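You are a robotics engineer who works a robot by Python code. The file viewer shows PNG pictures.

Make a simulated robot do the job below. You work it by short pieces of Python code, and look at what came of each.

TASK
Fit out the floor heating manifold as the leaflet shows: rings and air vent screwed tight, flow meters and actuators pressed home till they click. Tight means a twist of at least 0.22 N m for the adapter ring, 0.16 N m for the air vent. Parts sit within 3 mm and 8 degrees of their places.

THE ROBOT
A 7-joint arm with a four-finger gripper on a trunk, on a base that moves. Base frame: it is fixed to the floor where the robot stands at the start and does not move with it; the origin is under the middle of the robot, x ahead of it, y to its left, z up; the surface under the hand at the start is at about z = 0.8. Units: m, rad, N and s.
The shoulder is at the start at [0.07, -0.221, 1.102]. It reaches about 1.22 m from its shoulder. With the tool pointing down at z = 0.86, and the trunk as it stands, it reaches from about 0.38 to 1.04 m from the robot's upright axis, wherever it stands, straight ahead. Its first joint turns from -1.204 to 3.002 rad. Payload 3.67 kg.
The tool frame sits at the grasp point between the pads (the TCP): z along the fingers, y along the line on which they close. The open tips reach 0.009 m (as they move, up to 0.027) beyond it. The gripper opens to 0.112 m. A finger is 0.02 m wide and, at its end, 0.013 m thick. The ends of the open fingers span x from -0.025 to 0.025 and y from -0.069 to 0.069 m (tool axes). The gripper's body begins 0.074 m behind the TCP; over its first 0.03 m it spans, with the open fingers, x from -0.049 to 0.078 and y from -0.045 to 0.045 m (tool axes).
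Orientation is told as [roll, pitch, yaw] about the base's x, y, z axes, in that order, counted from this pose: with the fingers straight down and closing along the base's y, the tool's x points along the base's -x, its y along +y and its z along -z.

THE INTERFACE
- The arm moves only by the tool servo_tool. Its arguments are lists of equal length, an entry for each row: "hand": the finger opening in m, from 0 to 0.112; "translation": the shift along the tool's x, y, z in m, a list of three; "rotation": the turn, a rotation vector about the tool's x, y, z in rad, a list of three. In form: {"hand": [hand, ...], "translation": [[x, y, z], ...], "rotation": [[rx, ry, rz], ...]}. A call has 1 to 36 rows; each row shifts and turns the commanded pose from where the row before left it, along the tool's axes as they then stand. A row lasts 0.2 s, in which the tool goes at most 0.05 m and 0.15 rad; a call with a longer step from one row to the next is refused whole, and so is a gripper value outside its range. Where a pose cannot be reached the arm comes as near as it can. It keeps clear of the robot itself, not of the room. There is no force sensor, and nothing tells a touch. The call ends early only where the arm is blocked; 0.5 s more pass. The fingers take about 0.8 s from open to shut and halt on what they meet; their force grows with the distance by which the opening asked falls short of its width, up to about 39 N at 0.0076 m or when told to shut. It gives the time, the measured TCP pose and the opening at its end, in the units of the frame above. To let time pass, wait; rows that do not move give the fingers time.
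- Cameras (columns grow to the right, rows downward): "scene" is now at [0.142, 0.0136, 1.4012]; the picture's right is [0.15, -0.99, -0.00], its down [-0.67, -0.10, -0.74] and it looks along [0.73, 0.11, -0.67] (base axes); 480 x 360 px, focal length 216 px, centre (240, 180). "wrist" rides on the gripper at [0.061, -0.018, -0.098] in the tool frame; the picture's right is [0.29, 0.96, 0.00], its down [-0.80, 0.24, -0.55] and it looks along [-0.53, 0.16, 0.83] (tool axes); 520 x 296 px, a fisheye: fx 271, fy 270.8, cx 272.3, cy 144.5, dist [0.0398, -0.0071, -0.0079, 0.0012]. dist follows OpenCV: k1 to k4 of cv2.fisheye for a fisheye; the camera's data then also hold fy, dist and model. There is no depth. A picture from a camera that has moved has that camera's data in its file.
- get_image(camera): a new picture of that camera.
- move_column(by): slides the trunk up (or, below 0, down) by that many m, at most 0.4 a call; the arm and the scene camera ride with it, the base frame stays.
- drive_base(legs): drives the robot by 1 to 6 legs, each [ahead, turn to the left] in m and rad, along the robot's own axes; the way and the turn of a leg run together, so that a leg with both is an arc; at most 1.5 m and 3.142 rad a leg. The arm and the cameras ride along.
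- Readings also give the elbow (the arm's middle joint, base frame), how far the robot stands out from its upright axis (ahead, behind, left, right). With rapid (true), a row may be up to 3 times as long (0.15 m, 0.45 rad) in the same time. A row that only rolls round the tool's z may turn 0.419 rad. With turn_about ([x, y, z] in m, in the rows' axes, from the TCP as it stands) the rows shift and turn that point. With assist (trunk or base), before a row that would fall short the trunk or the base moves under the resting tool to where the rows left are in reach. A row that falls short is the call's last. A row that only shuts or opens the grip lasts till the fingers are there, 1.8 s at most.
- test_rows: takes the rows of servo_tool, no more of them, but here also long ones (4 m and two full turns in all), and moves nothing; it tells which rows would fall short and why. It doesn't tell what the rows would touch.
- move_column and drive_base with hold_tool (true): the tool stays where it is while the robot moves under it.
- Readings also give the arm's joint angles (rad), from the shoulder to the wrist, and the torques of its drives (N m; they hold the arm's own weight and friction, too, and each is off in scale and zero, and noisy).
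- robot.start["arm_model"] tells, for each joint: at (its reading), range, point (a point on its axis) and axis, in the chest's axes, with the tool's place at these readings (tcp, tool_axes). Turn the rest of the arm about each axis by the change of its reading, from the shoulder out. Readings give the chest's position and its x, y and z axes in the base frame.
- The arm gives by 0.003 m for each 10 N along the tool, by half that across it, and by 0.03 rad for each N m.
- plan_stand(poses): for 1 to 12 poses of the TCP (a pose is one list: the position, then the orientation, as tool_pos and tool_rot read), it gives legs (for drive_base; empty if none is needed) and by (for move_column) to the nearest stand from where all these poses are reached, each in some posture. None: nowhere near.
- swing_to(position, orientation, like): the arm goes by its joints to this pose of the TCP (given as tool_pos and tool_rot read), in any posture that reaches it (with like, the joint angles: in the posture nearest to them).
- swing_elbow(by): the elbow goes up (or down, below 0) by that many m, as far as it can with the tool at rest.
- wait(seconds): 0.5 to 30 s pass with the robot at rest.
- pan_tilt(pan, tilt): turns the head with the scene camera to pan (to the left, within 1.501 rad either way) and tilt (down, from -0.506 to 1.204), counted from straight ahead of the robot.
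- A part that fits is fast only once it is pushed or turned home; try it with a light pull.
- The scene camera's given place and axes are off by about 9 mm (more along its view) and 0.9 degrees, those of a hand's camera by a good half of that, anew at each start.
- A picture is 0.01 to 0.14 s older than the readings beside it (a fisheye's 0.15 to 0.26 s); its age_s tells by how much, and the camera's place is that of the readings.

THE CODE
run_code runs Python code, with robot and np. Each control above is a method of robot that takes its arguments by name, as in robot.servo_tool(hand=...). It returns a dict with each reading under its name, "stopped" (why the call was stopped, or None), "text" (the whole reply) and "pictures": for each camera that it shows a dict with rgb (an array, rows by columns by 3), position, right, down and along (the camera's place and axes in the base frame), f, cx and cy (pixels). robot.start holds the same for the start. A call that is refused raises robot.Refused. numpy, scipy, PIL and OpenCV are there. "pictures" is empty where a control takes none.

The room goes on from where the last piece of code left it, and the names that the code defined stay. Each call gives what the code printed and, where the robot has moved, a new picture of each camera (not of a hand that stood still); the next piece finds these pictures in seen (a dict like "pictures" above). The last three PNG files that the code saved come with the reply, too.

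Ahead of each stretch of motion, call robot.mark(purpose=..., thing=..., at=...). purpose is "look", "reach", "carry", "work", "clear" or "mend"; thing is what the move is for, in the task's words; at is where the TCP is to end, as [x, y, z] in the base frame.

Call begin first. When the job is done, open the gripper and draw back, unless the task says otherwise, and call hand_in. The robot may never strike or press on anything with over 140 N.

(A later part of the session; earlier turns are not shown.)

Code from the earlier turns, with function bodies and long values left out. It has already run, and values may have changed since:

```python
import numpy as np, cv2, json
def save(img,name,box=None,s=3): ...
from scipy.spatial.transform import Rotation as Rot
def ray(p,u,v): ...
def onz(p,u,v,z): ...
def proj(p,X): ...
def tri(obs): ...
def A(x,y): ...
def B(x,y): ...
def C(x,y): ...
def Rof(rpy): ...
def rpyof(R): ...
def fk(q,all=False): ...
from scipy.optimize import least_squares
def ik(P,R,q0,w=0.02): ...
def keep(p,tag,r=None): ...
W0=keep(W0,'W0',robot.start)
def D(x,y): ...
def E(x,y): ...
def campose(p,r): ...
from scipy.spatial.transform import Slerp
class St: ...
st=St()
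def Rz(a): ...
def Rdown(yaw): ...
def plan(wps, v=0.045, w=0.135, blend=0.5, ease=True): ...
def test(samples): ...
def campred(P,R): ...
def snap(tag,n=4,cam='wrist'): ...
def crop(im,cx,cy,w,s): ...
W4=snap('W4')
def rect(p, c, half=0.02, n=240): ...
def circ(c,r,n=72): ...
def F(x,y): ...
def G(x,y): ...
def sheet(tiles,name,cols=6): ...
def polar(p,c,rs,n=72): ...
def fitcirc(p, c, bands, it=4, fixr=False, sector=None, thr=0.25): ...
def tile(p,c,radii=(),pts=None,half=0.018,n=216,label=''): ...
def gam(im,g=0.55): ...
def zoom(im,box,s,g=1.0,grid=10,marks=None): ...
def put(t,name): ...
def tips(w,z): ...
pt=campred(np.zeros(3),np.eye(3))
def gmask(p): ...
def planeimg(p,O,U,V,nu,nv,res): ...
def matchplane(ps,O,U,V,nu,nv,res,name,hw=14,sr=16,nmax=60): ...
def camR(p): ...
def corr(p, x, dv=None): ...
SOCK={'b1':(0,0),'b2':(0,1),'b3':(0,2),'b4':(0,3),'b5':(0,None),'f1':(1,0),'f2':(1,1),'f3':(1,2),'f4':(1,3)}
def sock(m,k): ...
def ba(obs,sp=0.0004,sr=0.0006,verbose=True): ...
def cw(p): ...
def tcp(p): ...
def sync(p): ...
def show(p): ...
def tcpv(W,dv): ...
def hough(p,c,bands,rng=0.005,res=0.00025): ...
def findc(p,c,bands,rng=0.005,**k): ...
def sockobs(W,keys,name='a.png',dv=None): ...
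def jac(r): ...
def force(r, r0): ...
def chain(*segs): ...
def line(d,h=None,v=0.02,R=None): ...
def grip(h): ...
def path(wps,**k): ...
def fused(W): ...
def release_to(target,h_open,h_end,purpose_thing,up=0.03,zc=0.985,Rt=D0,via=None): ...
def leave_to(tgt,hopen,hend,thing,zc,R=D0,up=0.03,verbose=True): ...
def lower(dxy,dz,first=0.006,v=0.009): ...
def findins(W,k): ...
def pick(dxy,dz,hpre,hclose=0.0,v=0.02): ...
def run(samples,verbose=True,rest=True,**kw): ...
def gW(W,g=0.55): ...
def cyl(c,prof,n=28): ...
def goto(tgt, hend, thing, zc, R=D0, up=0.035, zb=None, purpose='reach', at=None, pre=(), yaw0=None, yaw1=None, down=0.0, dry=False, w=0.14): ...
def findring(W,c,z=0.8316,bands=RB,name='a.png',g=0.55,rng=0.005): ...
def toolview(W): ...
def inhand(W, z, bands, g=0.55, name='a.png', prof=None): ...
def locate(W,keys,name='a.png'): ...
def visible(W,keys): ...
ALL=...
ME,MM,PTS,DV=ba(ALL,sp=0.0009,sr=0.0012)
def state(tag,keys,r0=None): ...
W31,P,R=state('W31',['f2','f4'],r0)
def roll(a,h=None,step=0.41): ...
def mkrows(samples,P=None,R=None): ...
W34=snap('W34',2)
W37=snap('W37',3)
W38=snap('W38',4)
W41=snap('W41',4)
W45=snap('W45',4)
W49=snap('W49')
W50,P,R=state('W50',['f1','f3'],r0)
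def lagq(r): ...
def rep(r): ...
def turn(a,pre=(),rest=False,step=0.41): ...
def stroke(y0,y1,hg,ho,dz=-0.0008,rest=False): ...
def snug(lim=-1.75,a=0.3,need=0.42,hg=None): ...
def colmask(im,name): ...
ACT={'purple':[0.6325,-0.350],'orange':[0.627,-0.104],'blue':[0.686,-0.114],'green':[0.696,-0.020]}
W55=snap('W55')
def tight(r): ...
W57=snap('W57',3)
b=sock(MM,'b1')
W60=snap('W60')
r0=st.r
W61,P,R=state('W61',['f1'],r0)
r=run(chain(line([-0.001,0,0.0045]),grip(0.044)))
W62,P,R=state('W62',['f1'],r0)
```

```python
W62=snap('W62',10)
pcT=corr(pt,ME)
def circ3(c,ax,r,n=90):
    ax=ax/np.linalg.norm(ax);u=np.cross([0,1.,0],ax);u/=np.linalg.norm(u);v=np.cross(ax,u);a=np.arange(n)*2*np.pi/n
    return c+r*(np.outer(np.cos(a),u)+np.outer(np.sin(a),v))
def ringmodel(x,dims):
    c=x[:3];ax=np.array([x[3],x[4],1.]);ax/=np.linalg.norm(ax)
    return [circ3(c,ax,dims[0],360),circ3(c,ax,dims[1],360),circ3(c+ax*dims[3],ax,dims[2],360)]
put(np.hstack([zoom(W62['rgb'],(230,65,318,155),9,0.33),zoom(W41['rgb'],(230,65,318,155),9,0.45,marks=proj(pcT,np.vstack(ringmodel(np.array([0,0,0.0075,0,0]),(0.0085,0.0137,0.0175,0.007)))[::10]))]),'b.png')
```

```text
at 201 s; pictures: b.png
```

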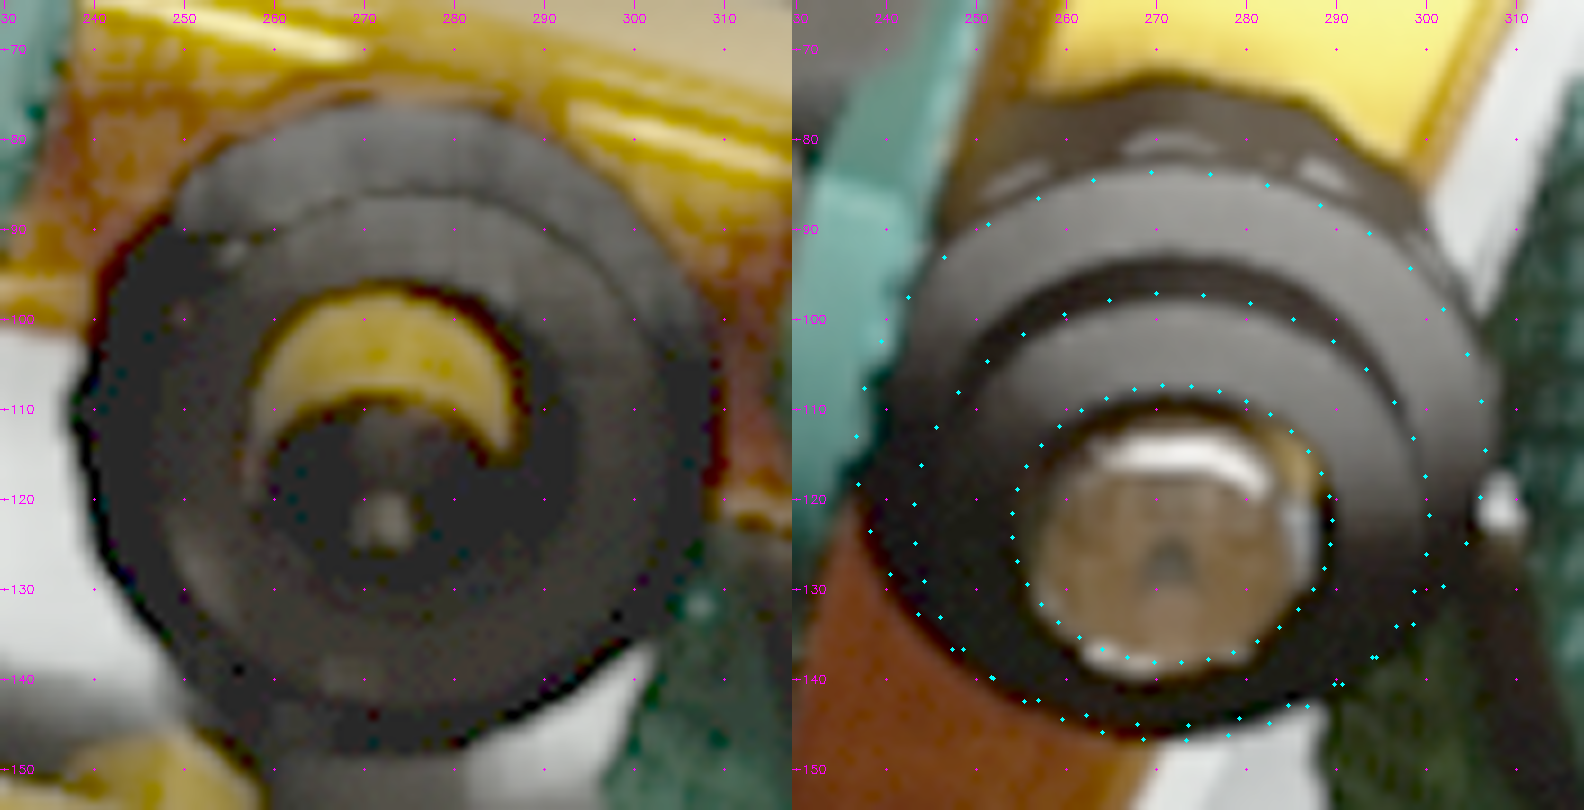

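```python
def Z9(L): return np.array([(230+x/9-.5,65+y/9-.5) for x,y in L])
top=Z9([(300,213),(350,197),(415,191),(500,203),(560,228),(610,272),(645,330),(667,440),(640,570),(520,680),(410,707),(290,680),(190,590),(152,450)])
bore=Z9([(405,283),(578,450),(410,615),(243,450),(290,330),(500,310)])
sh=Z9([(185,200),(290,125),(415,103),(530,125),(630,195),(698,300),(713,420),(688,560),(500,733),(400,750)])
dims=(0.0088,0.0137,0.0176,0.0075)
def f(x):
    M=[proj(pcT,m) for m in ringmodel(x,dims)];res=[]
    for pts_,m in zip((bore,top,sh),M):
        c=m.mean(0)
        for q in pts_:
            i=np.argmin(np.linalg.norm(m-q,axis=1));t=m[(i+1)%360]-m[i-1];n=np.array([t[1],-t[0]])/np.linalg.norm(t);res.append((q-m[i])@n)
    return np.array(res)
s=least_squares(f,[0.005,-0.001,0.01,-0.3,0.05],x_scale=[.001,.001,.001,.02,.02],diff_step=1e-3);print(s.x,np.round(s.fun,1))
print('sd',0.4*np.sqrt(np.diag(np.linalg.inv(s.jac.T@s.jac))))
P,R,O=locate(W62,['f1'],None)
ax=np.array([s.x[3],s.x[4],1]);ax/=np.linalg.norm(ax);axw=R@ax;topw=P+R@s.x[:3]
print('axis down',axw,'tilt',np.degrees(np.arccos(-axw[2])),'top-b',(topw-b)*1000,'bottom-b',(topw+axw*0.022-b)*1000)
put(zoom(W62['rgb'],(230,65,318,155),9,0.33,marks=proj(pcT,np.vstack(ringmodel(s.x,dims))[::10])),'b.png')
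```

```text
[ 0.0053  0.0001  0.0068 -0.3537  0.0621] [-0.1 -0.3 -0.3 -0.2  0.2 -0.4 -0.2 -0.4 -0.5 -0.2  0.3  0.2 -0.2 -0.7 -0.1 -0.3 -0.1 -0.  -0.1 -0.6 -0.5  0.4  0.6  1.   0.6  0.2 -0.9 -0.1  0.8
  1. ]
sd [0.0002 0.0001 0.0003 0.0125 0.0148]
f1 [-2.2903  0.7273  0.    ] [0.0082 0.0131]
dv [ 0.9174 -0.866  -1.0646 -0.0652 -0.2475  0.1163] res [ 0.04 -0.05] TCP [0.7148 0.5227 0.9188] rpy [-0.      0.0042  3.1386]
axis down [-0.3291 -0.0575 -0.9425] tilt 19.52691447338768 top-b [ 5.8597  0.5029 19.7986] bottom-b [-1.381  -0.761  -0.9361]
at 201 s; pictures: b.png
```

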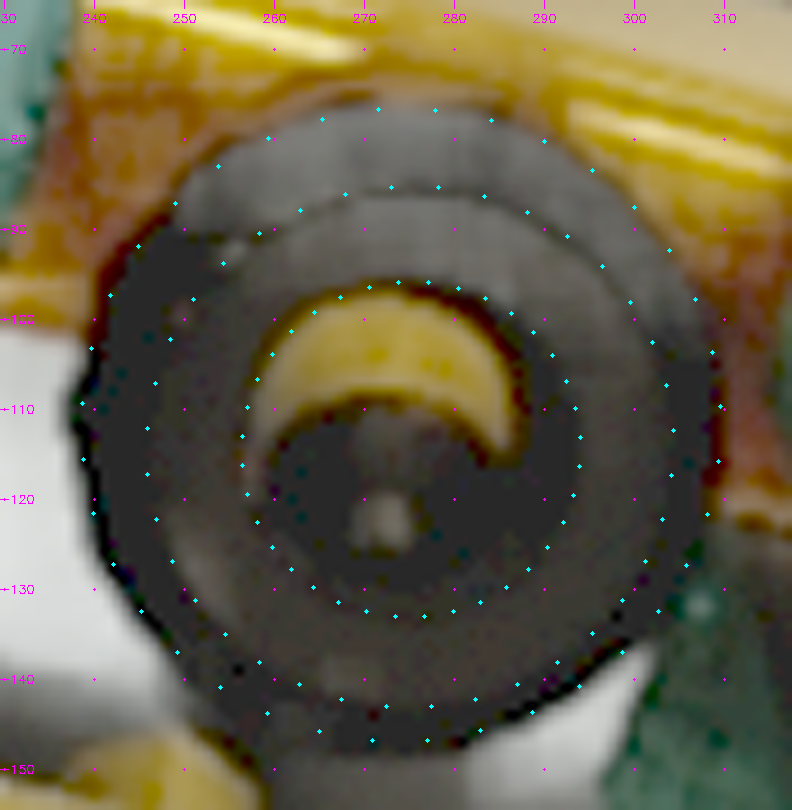

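```python
off=P-st.P;print(off)
zc=np.array([0,0,-1.]);rv=np.cross(zc,axw);rv=rv/np.linalg.norm(rv)*np.arccos(axw@zc)
Rup=st.R.copy();Rt=Rot.from_rotvec(rv).as_matrix()@Rup
Pt=topw-0.0085*axw-off
def about(P1,R1,h,l,n):
    # rows that carry the point l (tool axes) straight while turning
    def f():
        a=st.P+st.R@l;b_=P1+R1@l;sl=Slerp([0,1],Rot.from_matrix([st.R,R1]));out=[]
        for i in range(1,n+1):
            Ri=sl(i/n).as_matrix();out.append((a+(b_-a)*i/n-Ri@l,Ri,h))
        return out
    return f
l=np.array([0,0,0.022])
sm=chain(about(Pt,Rt,0.047,l,4));test(sm)
r=run(sm);W63=snap('W63',6);show(W63)
put(zoom(W63['rgb'],(230,55,318,155),8,0.36,marks=proj(pcT,np.vstack(ringmodel(np.array([0,0,0.0085,0,0]),dims))[::10])),'b.png')
```

```text
[ 0.0002 -0.0001  0.001 ]
4 every row is in reach
t 202.3 stop None cmd [0.7227 0.5232 0.919 ] meas-cmd mm [0.9 1.2 2.3] rot [-0.001   0.0025 -0.0059] grip 0.0474 q [1.824, 0.127, 1.26, 1.365, -0.969, -1.538, -1.955]
W63 tcp [0.7235 0.524  0.9211] err mm [0.8 0.8 2.1] rot err [-0.0011  0.0003 -0.0049] rpy [ 0.0621 -0.3358  3.126 ]
at 202 s; pictures: scene, wrist, b.png
```

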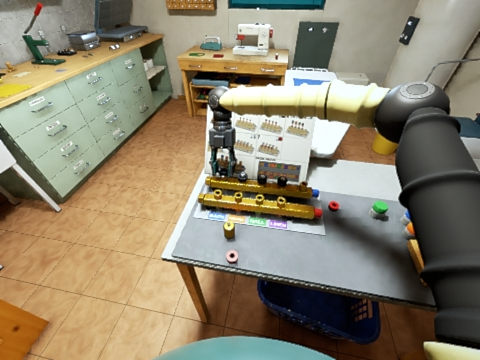

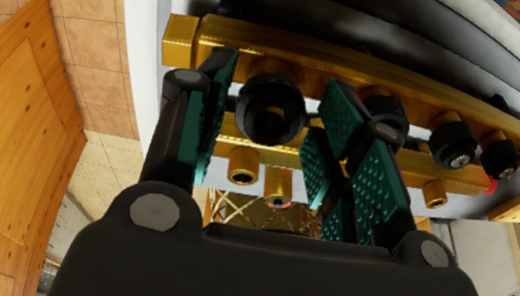

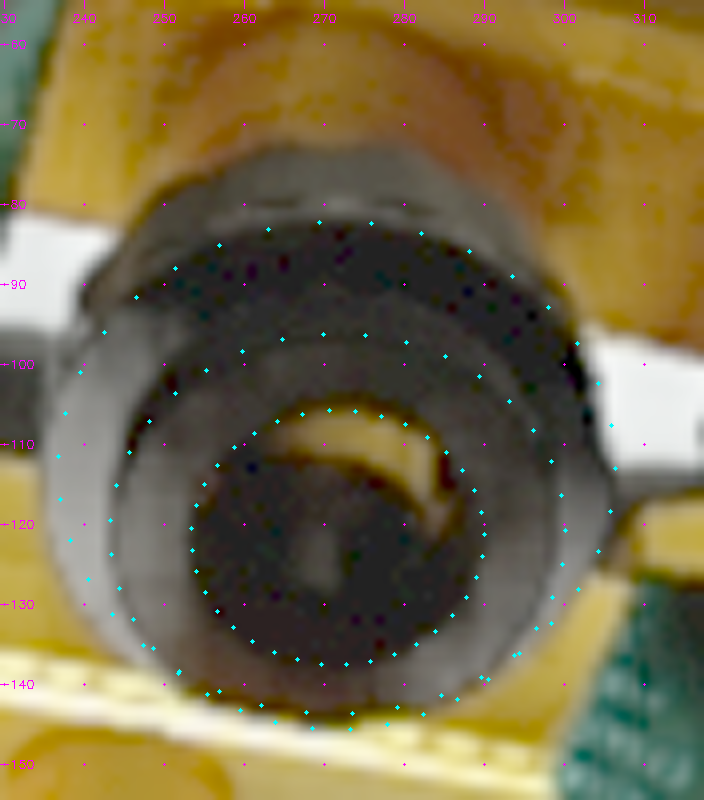

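```python
Pv=np.array([b[0]-0.0005,b[1],0.9295])-off
sm=chain(grip(0.0295),line([0,0,0.0015]),about(Pv,Rup,0.0295,np.array([0,0,0.0305]),5))
r=run(sm);W64,P,R=state('W64',['f1'],r0);W64=snap('W64',6)
put(np.hstack([zoom(W['rgb'],(230,55,318,155),8,0.36,marks=proj(pcT,np.vstack(ringmodel(np.array([0,0,0.0085,0,0]),dims))[::10])) for W in (W64,W60)]),'b.png')
```

```text
t 205.0 stop None cmd [0.7135 0.5222 0.9285] meas-cmd mm [-0.6 -0.2  1.4] rot [ 0.001  -0.003  -0.0056] grip 0.034 q [1.923, 0.19, 1.225, 1.616, -1.227, -1.293, -1.766]
W64 TCP [0.7131 0.5211 0.9291] b-P mm [  1.1   1.  -36.9] z-cmd mm 0.6 tq [38.65, 4.76, 23.8, -5.18, 0.27, 0.12, -0.26] [-0.1  0.  -0.5]
at 205 s; pictures: scene, wrist, b.png
```

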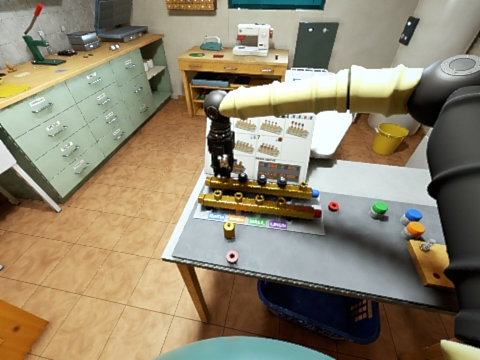

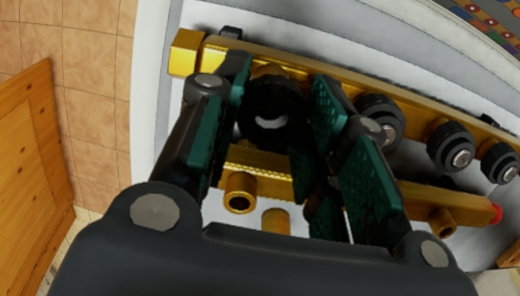

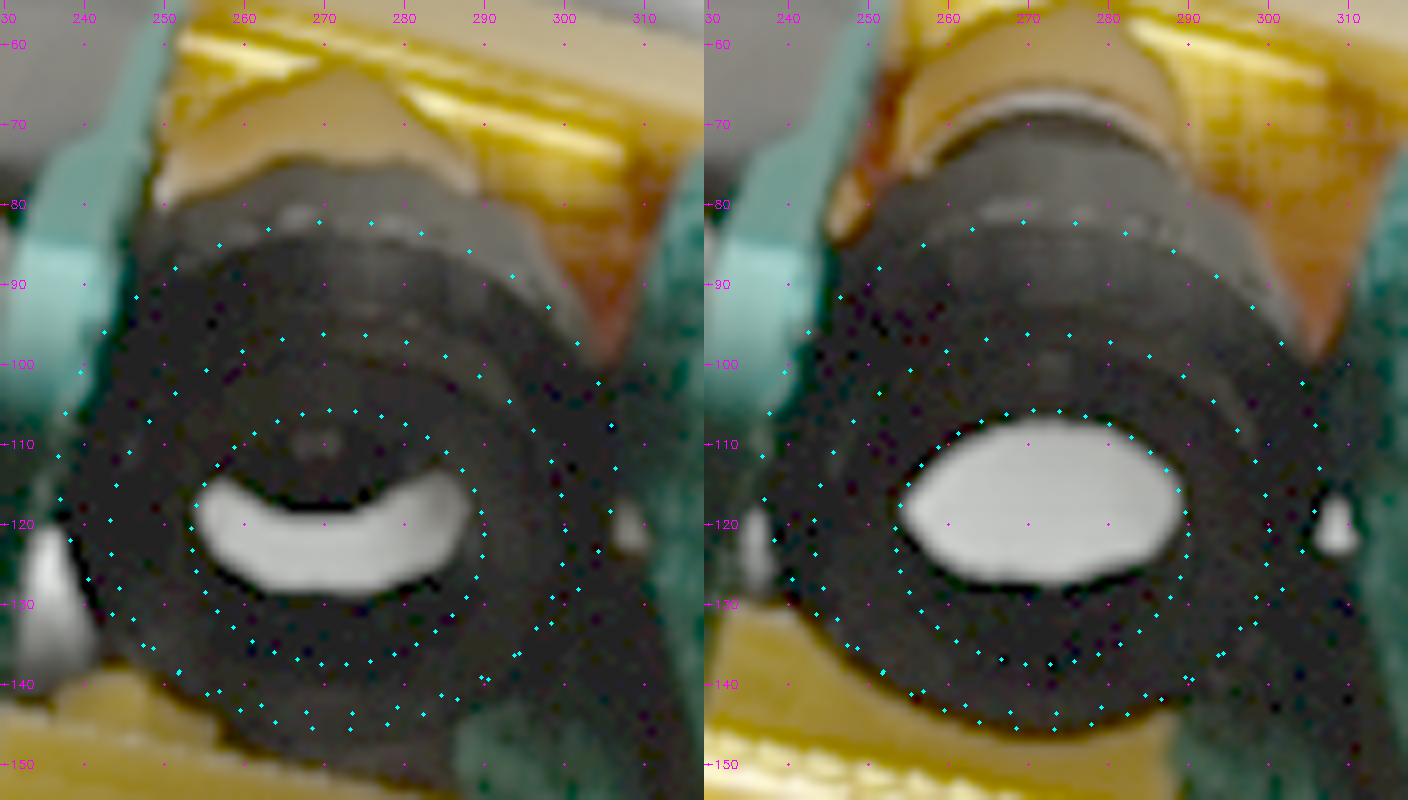

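```python
def ontool(u,v,z): 
    d=ray(pcT,u,v);o=pcT['position'];return o+d*(z-o[2])/d[2]
print('pin tip',ontool(269.2,109.8,0.9291-0.9115),'stem far edge',ontool(269.3,118.4,0.9291-0.907))
print('W31 pin',ontool(273,119,0.9169-0.909),'W50',ontool(272.7,122.5,0.9171-0.909),'W56',ontool(272.3,121,0.9169-0.909),'W61',ontool(270.5,122,0.9203-0.9115),'W62',ontool(272,122.5,0.9188-0.9115))
print('socket in tool',R.T@(b-P))
m=proj(pcT,np.vstack([circ([0,0,0.022],0.007,24),[[0,0,0.0176]],circ([0,0,0.0368],0.0127,36),circ([0,0,0.054],0.0127,36)]))
put(zoom(W64['rgb'],(235,55,310,155),10,0.36,marks=m),'b.png')
```

```text
pin tip [ 0.0016 -0.0018  0.0176] stem far edge [-0.0055  0.0004  0.0221]
W31 pin [ 0.0022 -0.      0.0079] W50 [0.0002 0.0004 0.0081] W56 [ 0.0011 -0.      0.0079] W61 [-0.0002 -0.0006  0.0088] W62 [ 0.0006 -0.      0.0073]
socket in tool [ 0.001  -0.0011  0.0369]
at 205 s; pictures: b.png
```

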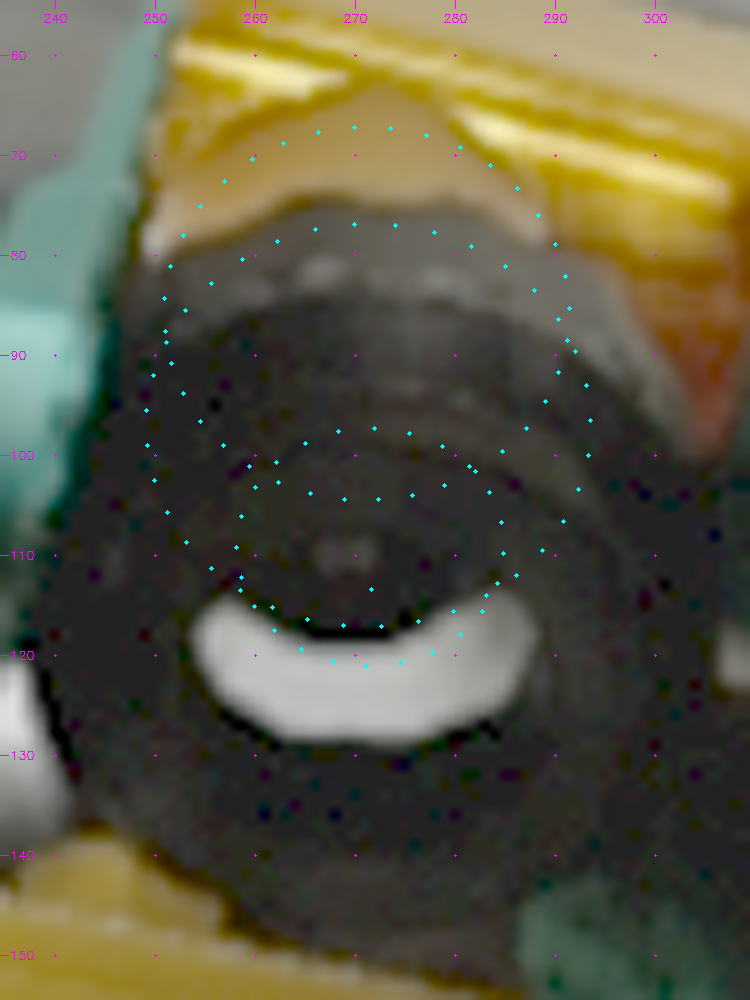

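```python
r=run(chain(line([0.0012,0.001,-0.002])));W65,P,R=state('W65',['f1'],r0);W65=snap('W65',6)
m=proj(pcT,np.vstack([circ([0,0,P[2]-0.907],0.007,24),[[0,0,P[2]-0.9115]],circ([0,0,P[2]-0.875],0.0127,36)]))
put(zoom(W65['rgb'],(235,55,310,155),10,0.36,marks=m),'b.png')
```

```text
t 205.6 stop None cmd [0.7147 0.5232 0.9265] meas-cmd mm [ 0.4 -0.6  1.2] rot [ 0.001  -0.003  -0.0056] grip 0.034 q [1.922, 0.187, 1.223, 1.611, -1.229, -1.292, -1.768]
W65 TCP [0.7149 0.5224 0.9273] b-P mm [ -0.6  -0.3 -35.1] z-cmd mm 0.8 tq [39.66, 5.84, 23.6, -5.21, 0.05, 0.25, -0.21] [-0.7 -2.2  1. ]
at 206 s; pictures: scene, wrist, b.png
```

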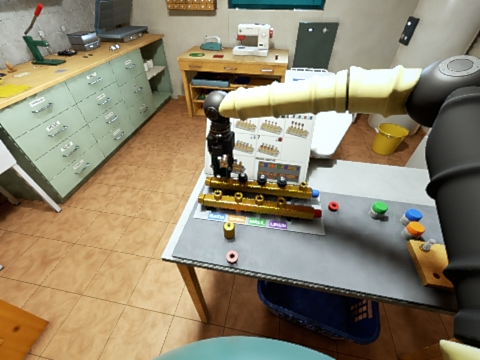

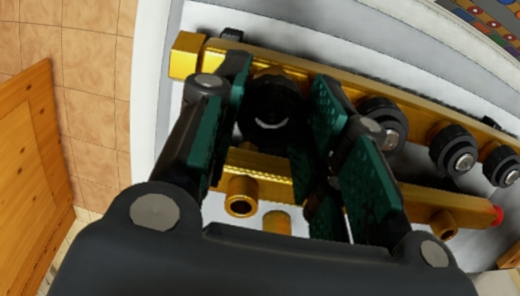

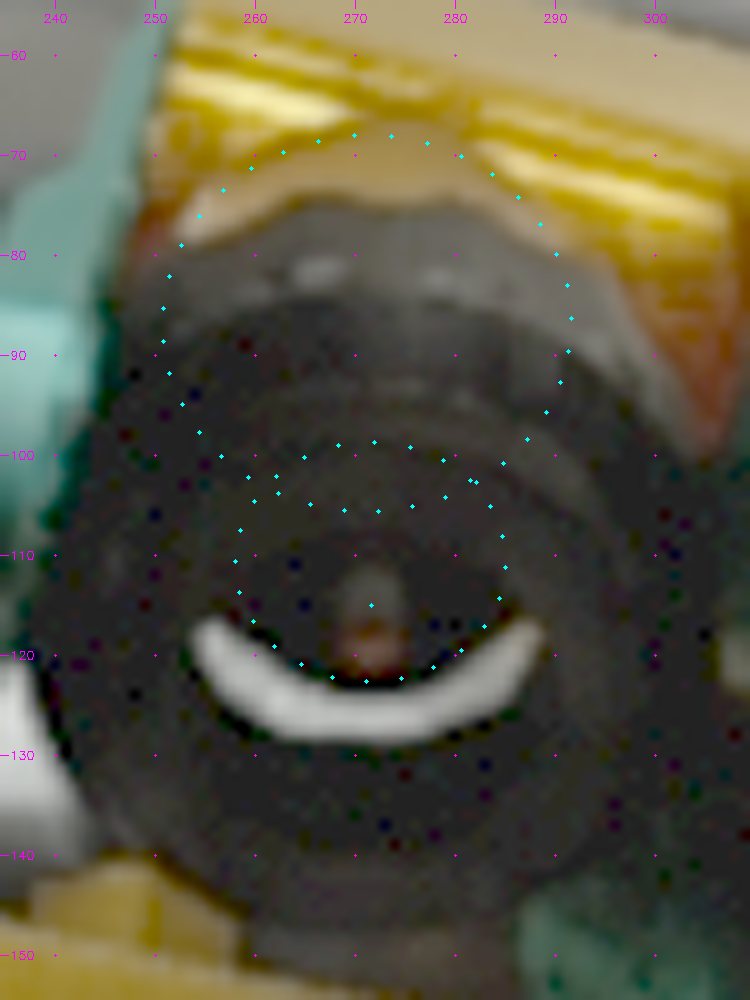

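```python
r0=st.r
r=run(chain(line([-0.0002,0,-0.006],v=0.002)));W66,P,R=state('W66',['f1'],r0)
if P[2]-st.P[2]<0.002:
    r=run(chain(line([0,0,-0.0075],v=0.0026)));W67,P,R=state('W67',['f1'],r0)
Wx=snap('x',5)
put(np.hstack([zoom(W['rgb'],(230,55,315,155),7,0.4) for W in (W50,Wx)]),'b.png')
```

```text
t 207.1 stop None cmd [0.7145 0.5232 0.9205] meas-cmd mm [-0.  -0.4  1.6] rot [ 0.001  -0.003  -0.0056] grip 0.034 q [1.916, 0.185, 1.218, 1.613, -1.232, -1.285, -1.766]
W66 TCP [0.7145 0.5226 0.922 ] b-P mm [ -0.3  -0.5 -29.8] z-cmd mm 1.5 tq [38.7, 4.13, 23.67, -5.04, 0.07, 0.29, -0.28] [ 0.4  2.9 -1.8]
t 208.2 stop None cmd [0.7145 0.5232 0.913 ] meas-cmd mm [ 0.4 -1.5  4.1] rot [-0.     -0.003  -0.0056] grip 0.034 q [1.913, 0.183, 1.211, 1.611, -1.236, -1.278, -1.766]
W67 TCP [0.7142 0.5221 0.9157] b-P mm [  0.    0.  -23.4] z-cmd mm 2.7 tq [37.1, 1.87, 21.71, -4.0, 0.21, 0.9, -0.19] [-0.4  4.5 -5.4]
at 208 s; pictures: scene, wrist, b.png
```

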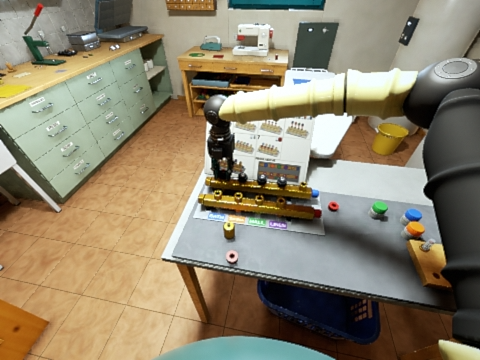

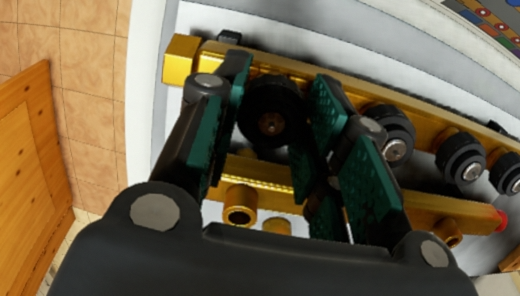

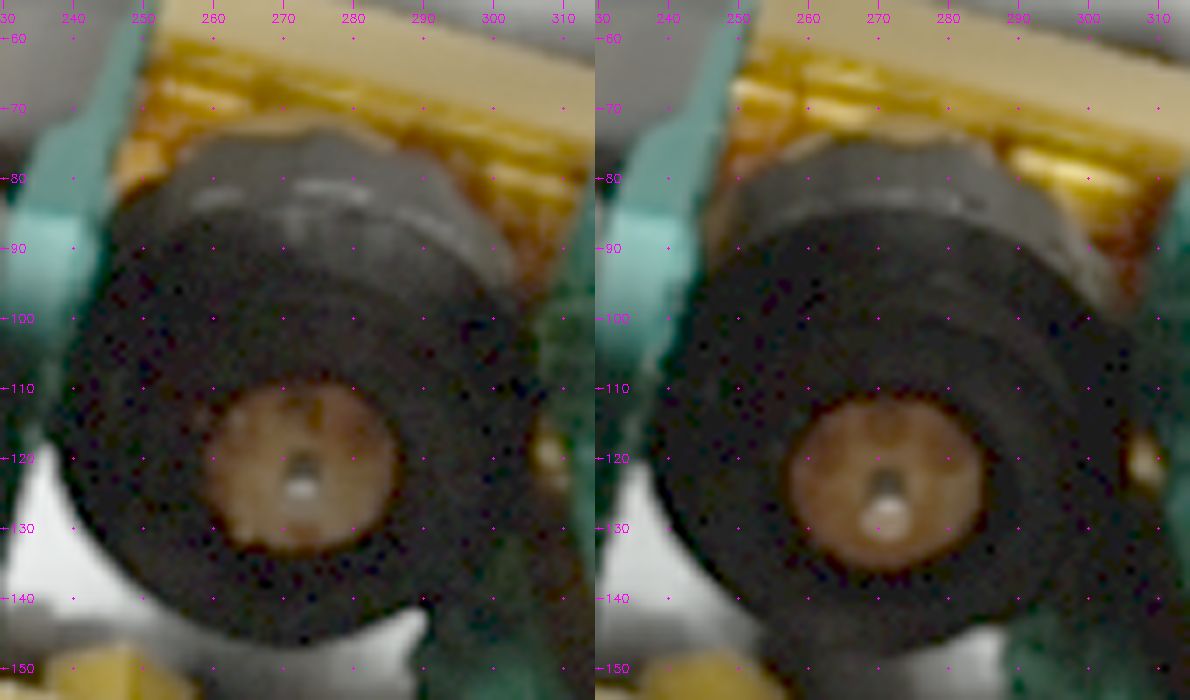

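```python
robot.mark(purpose="work",thing="adapter ring",at=[b[0],b[1],0.912])
st.tot=0
r=turn(np.pi+1.57,pre=[line([0,-0.0004,0])])
for i in range(2):
    assert lagq(r)<0.003
    r=stroke(3.9,-1.57,0.0303,0.046)
assert lagq(r)<0.003
r=stroke(3.9,-0.6,0.0303,0.046,rest=True)
print(tight(r) or snug())
W68=snap('W68',3)
put(np.hstack([zoom(W['rgb'],(230,60,315,155),7,0.4) for W in (W57,W68)]),'b.png')
```

```text
t 211.3 stop None turned 4.71 yaw -1.57 lag -0.011 tq7 -0.19 tq56 [-0.14, 0.1] grip 0.034 err mm [-0.9  1.4  1. ] q7 2.4
t 218.7 stop None turned 10.18 yaw -1.57 lag -0.008 tq7 -0.16 tq56 [-0.41, 0.69] grip 0.0345 err mm [-0.2 -0.6  1.3] q7 2.416
t 226.2 stop None turned 15.65 yaw -1.57 lag -0.008 tq7 -0.21 tq56 [-0.1, 0.17] grip 0.0351 err mm [-0.8 -0.2  1.2] q7 2.436
t 233.8 stop None turned 20.15 yaw -0.6 lag -0.006 tq7 -0.2 tq56 [-0.11, 0.04] grip 0.0341 err mm [-0.3  0.2  0.8] q7 1.695
   twist by torque -0.01, by lag 0.03
t 234.5 stop None turned 20.45 yaw -0.9 lag 0.001 tq7 -0.24 tq56 [0.52, 0.34] grip 0.0354 err mm [ 1.3 -0.8  1.6] q7 1.936
   twist by torque -0.05, by lag 0.27
t 235.2 stop None turned 20.75 yaw -1.2 lag 0.005 tq7 0.0 tq56 [0.31, 0.82] grip 0.0335 err mm [-0.1 -1.1  2.9] q7 2.173
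   twist by torque 0.19, by lag 0.40
t 236.1 stop None turned 21.05 yaw -1.5 lag 0.002 tq7 0.0 tq56 [-0.01, 0.93] grip 0.0353 err mm [ 0.1 -1.3  3.4] q7 2.407
   twist by torque 0.19, by lag 0.30
False
at 236 s; pictures: scene, wrist, b.png
```

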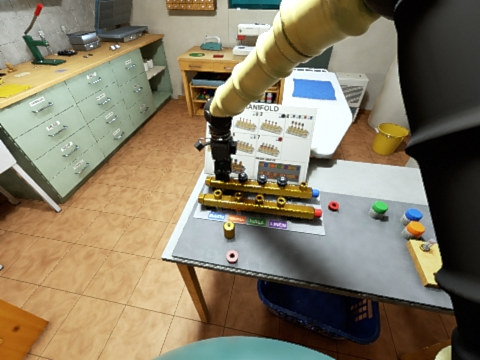

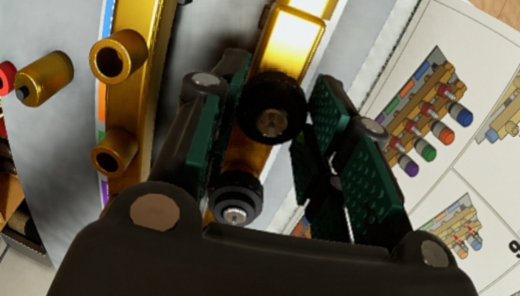

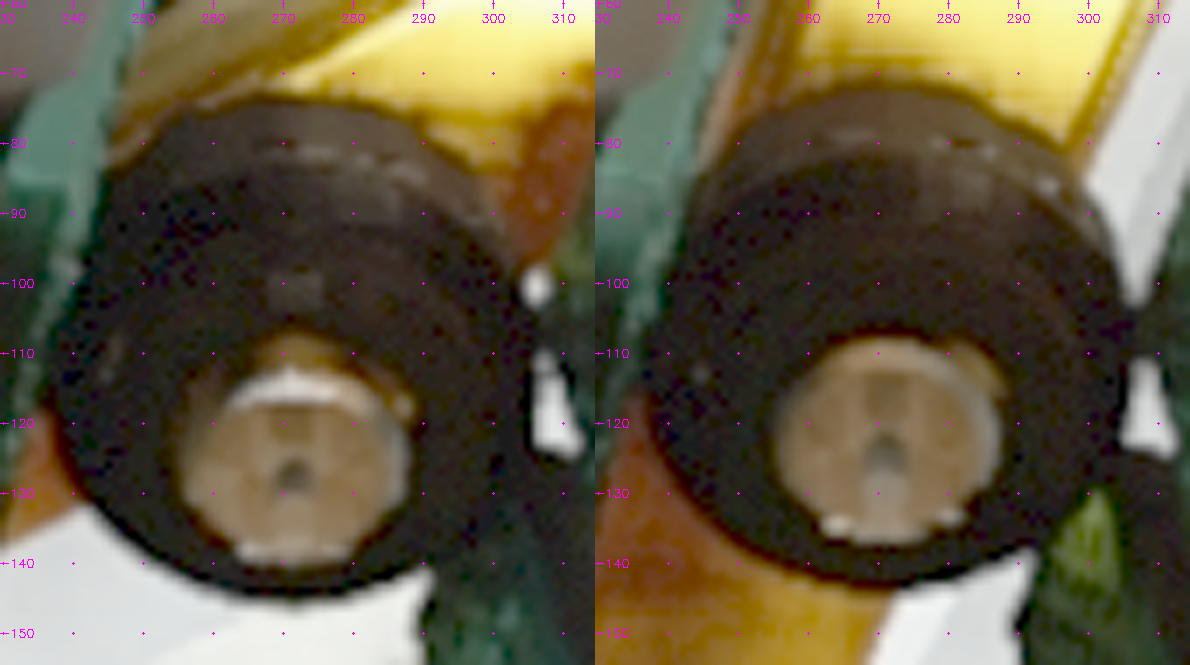

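```python
r=turn(0.05,pre=[grip(0.0272)]);ok=tight(r)
for i in range(3):
    if ok: break
    r=turn(0.05);ok=tight(r)
print(ok)
```

```text
t 237.0 stop None turned 21.1 yaw -1.55 lag 0.012 tq7 0.23 tq56 [0.51, 1.63] grip 0.0353 err mm [-0.  -1.2  3.4] q7 2.435
   twist by torque 0.42, by lag 0.63
True
at 237 s; pictures: scene, wrist
```

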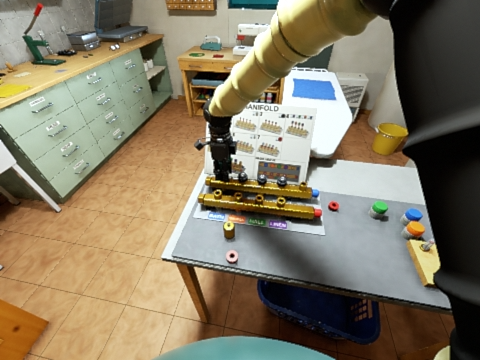

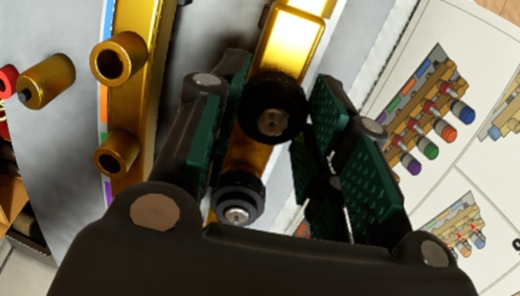

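```python
import io,contextlib
ex=[]
with contextlib.redirect_stdout(io.StringIO()):
    for W,keys in ((W34,['f4','b5']),(W37,['f1','f2','f3','f4']),(W38,['f4','b5']),(W41,['f4','b5']),(W49,['f1','f3','b5']),(W50,['f1','f3','b5']),(W55,['f2','b5']),(W68,['f1','f2']),(W31,['f2','f4'])):
        ex+=sockobs(W,keys,None)
ALL2=ALL+ex
ME,MM,PTS,DV=ba(ALL2,sp=0.0009,sr=0.0014)
for W,keys in ((W37,['f1','f2','f3','f4']),(W38,['f4','b5']),(W49,['f1','f3','b5'])):
    P,R,O=locate(W,keys,None)
```

```text
mount [ 0.0002 -0.0013 -0.0069 -0.0133 -0.0061 -0.0003] [0.0003 0.0002 0.0008 0.001  0.0018 0.0013]
manifold [0.7138 0.5225 0.8921 0.0205 0.07   0.0901 0.2854] [0.0004 0.0004 0.0009 0.0015 0.0002 0.0003 0.0007]
fing [0.0055 0.0247 0.0006 0.0089 0.023  0.026 ]
['W1', 'W3', 'W0', 'W2', 'W4', 'W5', 'W7', 'W29', 'W13', 'W18', 'W22', 'W34', 'W37', 'W38', 'W41', 'W49', 'W50', 'W55', 'W68', 'W31']
[[ 0.0449  2.2878  0.4845  0.9641  1.0767  0.5278]
 [ 0.2167  0.6259  0.8454 -0.1612 -2.1424 -1.8317]
 [ 0.0576  0.4496  0.3571  0.4807 -0.3235 -0.0994]
 [-0.8271  0.8786 -0.6074  0.6778  0.5772  0.1231]
 [ 0.3308  0.4892 -0.2831  0.3412 -0.1039  1.0389]
 [-0.6913 -0.3499  0.3274 -0.1951  0.1716 -0.7408]
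 [ 0.2127 -0.5395 -0.4262  0.0868 -0.1348  0.1885]
 [-0.0268 -0.678  -0.1846  0.2695  0.0779  0.6278]
 [-0.4702  0.4186  0.8678 -0.1864  0.0599 -1.0571]
 [-0.9782  0.1034 -0.0562  0.1691  0.3292 -0.6523]
 [-0.6981 -0.2615 -1.2493 -0.0391  0.3648 -1.397 ]
 [ 0.9952 -0.5586 -0.0665  0.4162  0.4455  2.0691]
 [-0.2467 -0.1103 -1.3075  0.7601 -0.0409  4.9884]
 [ 0.4181 -0.4217  0.4242  0.4159  0.7091  2.792 ]
 [ 0.9309  0.0738  0.3151 -0.3784 -0.6485 -0.4388]
 [ 0.0251 -0.375   0.9099 -3.6512 -0.3399 -5.0293]
 [-0.1999  0.5847 -1.5949  0.4503  0.0718 -0.8792]
 [ 0.0605 -0.0591 -0.1088  1.3927  0.4694  1.9087]
 [ 0.1708 -0.4679  0.0441  0.1407 -0.0388  0.5968]
 [ 0.6347 -1.1456  0.4914 -0.3871 -0.0151  0.0261]]
rms 0.5202011959627151 0.1251376696155262
f1 [1.4455 2.2166 0.    ] [0.0078 0.0133]
f2 [0.7898 2.1613 0.    ] [0.0081 0.0133]
f3 [0.3054 1.6749 0.    ] [0.0083 0.0132]
f4 [-0.2022  0.7968  0.    ] [0.0087 0.0131]
dv [-0.5921 -0.1096 -1.5166  0.8108  0.0985  2.8082] res [ 0.63  0.    0.3  -0.08 -0.01 -0.13 -0.45  0.23] TCP [0.7174 0.3117 0.9128] rpy [-0.0021  0.0026  0.7476]
f4 [-0.1419  0.8881  0.    ] [0.0085 0.0131]
b5 [-0.9611  0.3089  0.    ] [0.0082 0.0128]
dv [ 0.5813 -0.4204  0.4711  0.3776  0.6516  1.3863] res [-0.39  0.24  0.46 -0.32] TCP [0.7186 0.3131 0.9135] rpy [ 0.0047  0.0041 -1.4177]
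f1 [-0.6319 -0.0143  0.    ] [0.008  0.0131]
f3 [0.9272 0.2836 0.    ] [0.008 0.013]
b5 [1.433  2.4593 0.    ] [0.0079 0.013 ]
dv [-0.0226 -0.371   0.9855 -2.3302 -0.5203 -3.1975] res [ 0.07 -0.67 -0.15  0.01  0.12  0.69] TCP [0.7155 0.3829 0.9516] rpy [-0.0018  0.0029  3.1361]
at 237 s; pictures: none, as the robot has not moved
```

```python
with contextlib.redirect_stdout(io.StringIO()) as f_: ME,MM,PTS,DV=ba(ALL2,sp=0.0008,sr=0.002)
print(ME,MM);pcT=corr(pt,ME)
def solve(W,pts3,uvs,sig=None,verbose=True):
    P0,R0_=tcp(W);pf=(W['tool_pos']+W['cP']+P0)/3-P0
    rf=Rot.from_matrix(Rof(W['tool_rot'])@R0_.T).as_rotvec()*0.5
    sig=np.full(len(pts3),0.3) if sig is None else np.array(sig)
    def f(d):
        pr=proj(corr(W,ME,d),np.array(pts3))
        return np.r_[((pr-np.array(uvs))/sig[:,None]).ravel(),(d[:3]-pf*0.7)/0.001,(d[3:]-rf)/0.0016]
    s=least_squares(f,np.zeros(6),x_scale=0.001);P,R=tcpv(W,s.x);W['dv']=s.x
    if verbose: print('dv',s.x*1000,'res',np.round(s.fun[:-6]*np.repeat(sig,2),2),'TCP',P,'rpy',rpyof(R))
    return P,R
def locate(W,keys,name='a.png'):
    o=sockobs(W,keys,name)
    P,R=solve(W,[sock(MM,k) for k,*_ in o],[q[2] for q in o]);return P,R,o
robot.mark(purpose="clear",thing="adapter ring",at=(st.P+[0,0,0.04]).tolist())
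run(chain(grip(0.048)),rest=False,verbose=False)
r=goto(ACT['blue']+[0.908],0.062,"blue actuator",0.965,up=0.04,zb=0.95,at=ACT['blue']+[0.861],yaw1=-0.15,down=0.015)
W70=snap('W70');AB=[(0.0182,0.0013,0)];d=findring(W70,ACT['blue'],z=0.863,bands=AB,g=1.0);print(r['elbow'])
```

```text
[ 0.0002 -0.0013 -0.0069 -0.0131 -0.0065 -0.0004] [0.7139 0.5225 0.8921 0.0205 0.07   0.0901 0.2853]
t 242.9 stop None cmd [ 0.686 -0.114  0.908] meas-cmd mm [-1.6  0.9  0.4] rot [ 0.0008 -0.0011 -0.001 ] grip 0.0625 q [2.627, 0.948, 0.208, 1.927, -1.147, -1.052, 0.675]
centre [ 0.6837 -0.1178  0.863 ] [0.0179] TCP [ 0.6844 -0.1135  0.9084] d [-0.0007 -0.0043 -0.0454]
[0.2961, -0.2955, 1.3542]
at 243 s; pictures: scene, wrist, a.png
```

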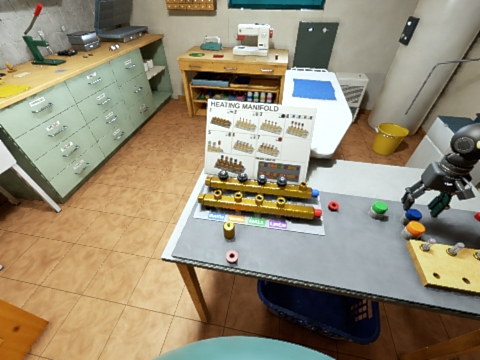

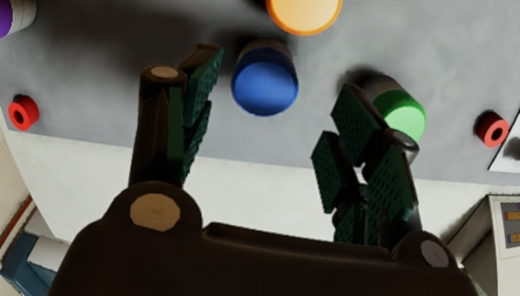

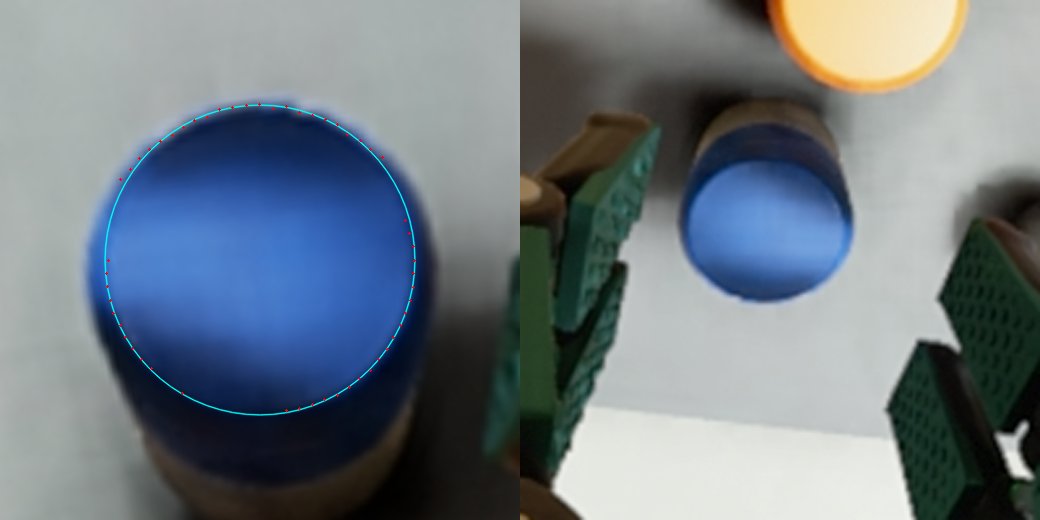

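```python
p,P,R=fused(W70)
o=[]
for W in (W0,W45,W70):
    pp=fused(W)[0] if 'cP' in W else cw(W)
    cc,R_,pts=findc(pp,ACT['green']+[0.863],AB);print(W['tag'],cc,R_)
for W in (W4,W70):
    pp=fused(W)[0];cc,R_,pts=findc(pp,ACT['orange']+[0.863],AB);print(W['tag'],cc,R_);o.append((pp,*proj(pp,cc)[0]))
print(tri(o))
prof=[(0.018,0.863),(0.02,0.861),(0.02,0.839),(0.019,0.810)]
put(np.hstack([zoom(W70['rgb'],(220,25,310,125),7,0.6,marks=proj(p,cyl([0.6837,-0.1178],prof))),zoom(W70['rgb'],(345,55,435,155),7,0.6,marks=proj(p,cyl([0.695,-0.0205],prof)))]),'b.png')
```

```text
W0 [ 0.6952 -0.0202  0.863 ] [0.0179]
W45 [ 0.6961 -0.0129  0.863 ] [0.0176]
W70 [ 0.6975 -0.0195  0.863 ] [0.0183]
W4 [ 0.6284 -0.1045  0.863 ] [0.0184]
W70 [ 0.6277 -0.1037  0.863 ] [0.0179]
(array([ 0.6276, -0.1042,  0.8638]), [[0.4, 0.1], [-0.7, -0.1]])
at 243 s; pictures: b.png
```

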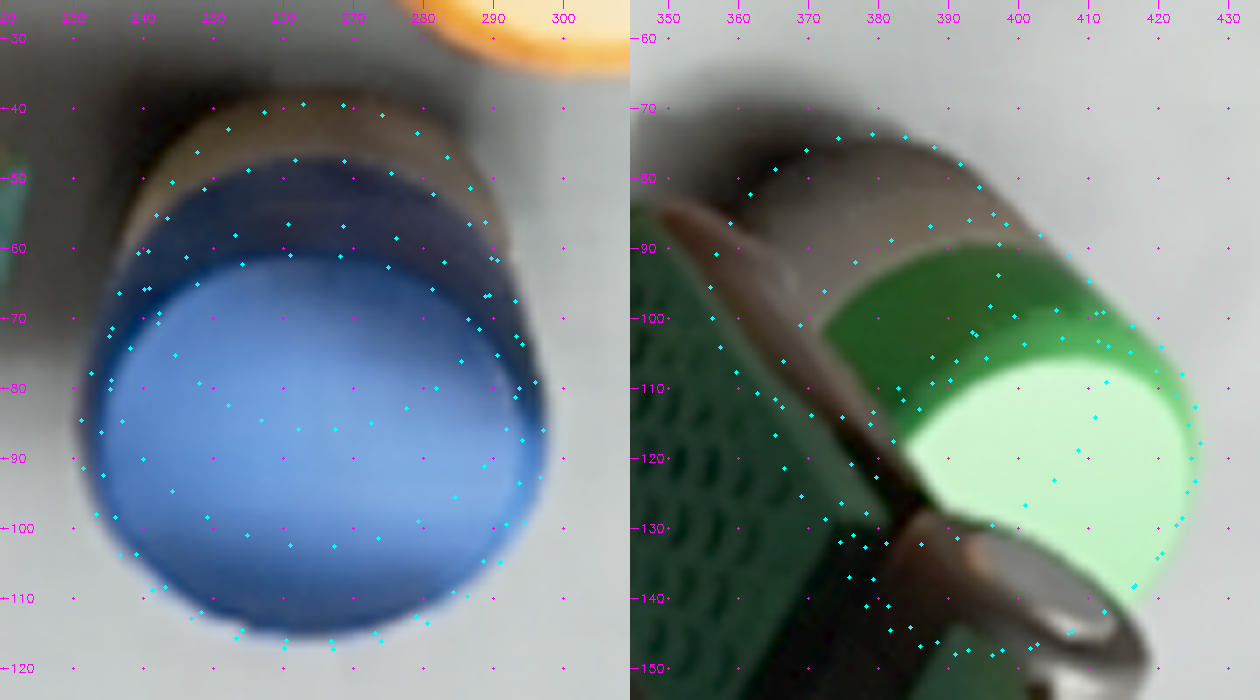

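```python
r=pick([-0.0007,-0.0042],-0.0475,0.056,0.0,v=0.025);W71=snap('W71',3)
assert 0.034<r['grip_width']<0.042
b=sock(MM,'b1')
r=goto([b[0]+0.0005,b[1]+0.0005,0.972],0.0,"blue actuator",0.99,up=0.07,purpose="carry",at=[b[0],b[1],0.948],yaw1=-1.5)
W72=snap('W72',5);print(visible(W72,SOCK),r['joint torques'])
P,R,O=locate(W72,['f1','f2'],'c.png');print('in tool',R.T@(b-P),'base',b-P)
def tcyl(prof,c=(0,0),n=28): return proj(pcT,cyl(c,prof,n))
aprof=[(0.018,-0.0025),(0.02,-0.0005),(0.02,0.0215),(0.02,0.051)]
put(np.hstack([zoom(W['rgb'],(215,40,330,185),6,0.6,marks=tcyl(aprof)) for W in (W71,W72)]),'b.png')
```

```text
t 244.4 stop None cmd [ 0.6853 -0.1182  0.8605] meas-cmd mm [-2.2  0.6  1. ] rot [-0.0011 -0.0008 -0.001 ] grip 0.0409 q [2.555, 0.951, 0.195, 1.927, -1.19, -0.983, 0.691]
t 249.4 stop None cmd [0.7144 0.523  0.972 ] meas-cmd mm [-1.2 -2.1  2.3] rot [ 0.001   0.0001 -0.    ] grip 0.0409 q [2.424, -0.148, 0.62, 1.6, -0.382, -0.897, 2.37]
[('b1', np.float64(0.12)), ('b2', np.float64(0.0)), ('b3', np.float64(1.0)), ('b4', np.float64(0.0)), ('b5', np.float64(0.0)), ('f1', np.float64(1.0)), ('f2', np.float64(0.0)), ('f3', np.float64(0.19)), ('f4', np.float64(0.38))] [33.49, 21.32, 9.3, -11.31, 0.21, 0.29, -0.3]
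f1 [-0.0978  0.5626  0.    ] [0.0087 0.0127]
f2 [-0.1603  0.0644  0.    ] [0.0083 0.0131]
dv [ 0.0462 -0.8253 -0.7919  0.3424  0.8296 -0.2983] res [-0.07  0.08  0.06 -0.11] TCP [0.7128 0.5227 0.9734] rpy [ 0.0005  0.001  -1.4997]
in tool [-0.0004  0.001   0.0812] base [ 0.0011 -0.0002 -0.0812]
at 249 s; pictures: scene, wrist, c.png, b.png
```

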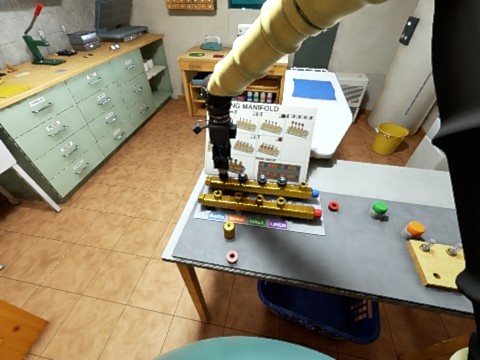

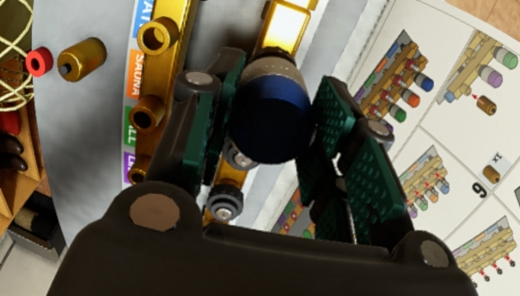

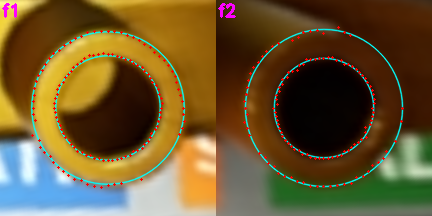

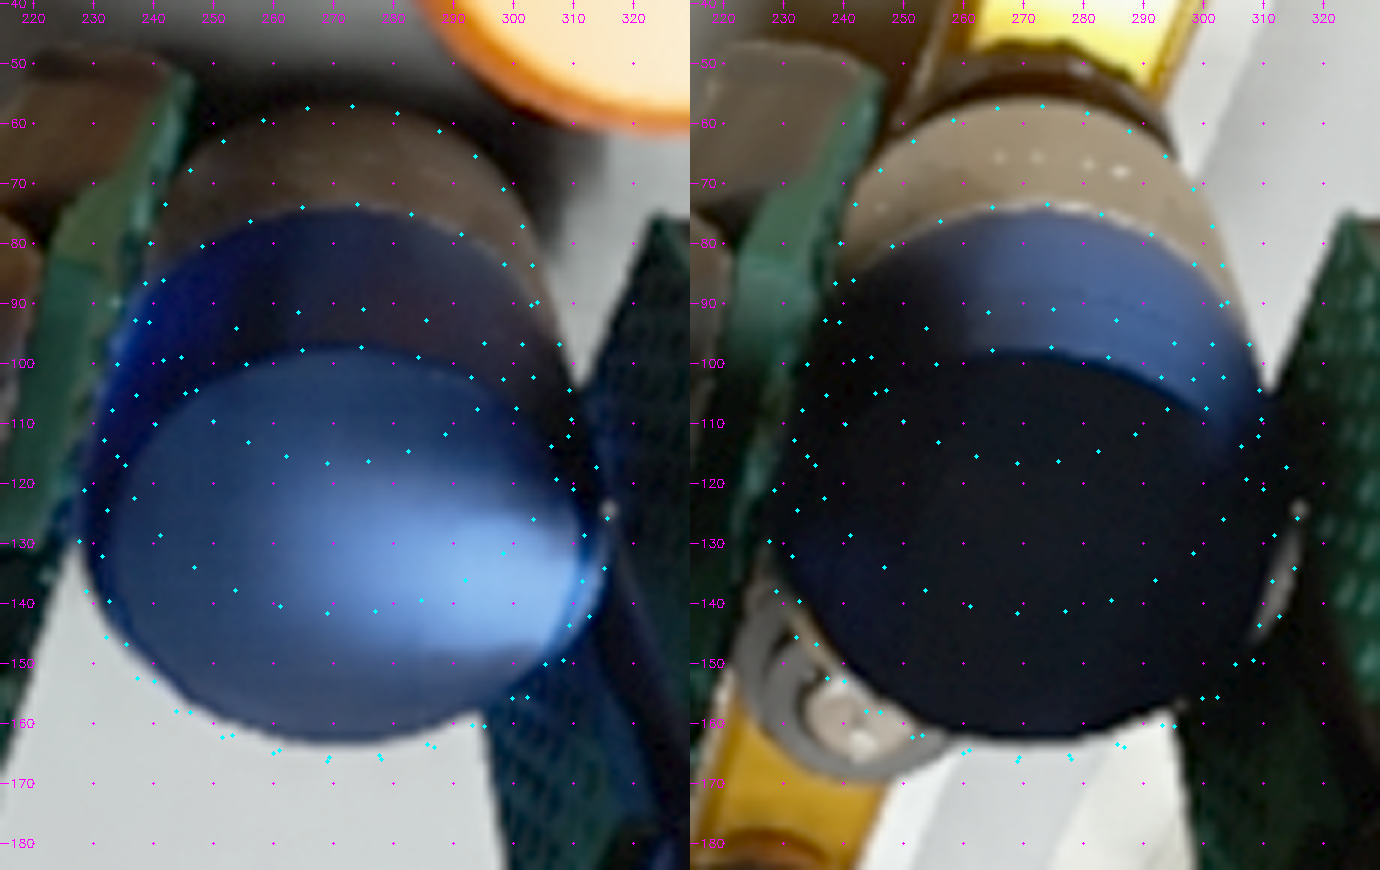

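```python
r0=st.r
r=lower([0.0011,-0.0001],-0.021,v=0.007)
W73,P,R=state('W73',['f1','f2'],r0)
put(np.hstack([zoom(W['rgb'],(215,40,330,185),6,0.6,marks=tcyl(aprof)) for W in (W72,W73)]),'b.png')
```

```text
t 250.8 stop None cmd [0.7155 0.5229 0.951 ] meas-cmd mm [-0.2 -0.2  1.9] rot [ 0.003   0.0002 -0.    ] grip 0.0409 q [2.402, -0.162, 0.606, 1.606, -0.382, -0.864, 2.368]
W73 TCP [0.7136 0.5223 0.9519] b-P mm [  0.2   0.2 -59.7] z-cmd mm 0.9 tq [33.83, 21.74, 8.32, -11.1, 0.08, 0.04, -0.19] [-0.  -1.7  0.4]
at 251 s; pictures: scene, wrist, b.png
```

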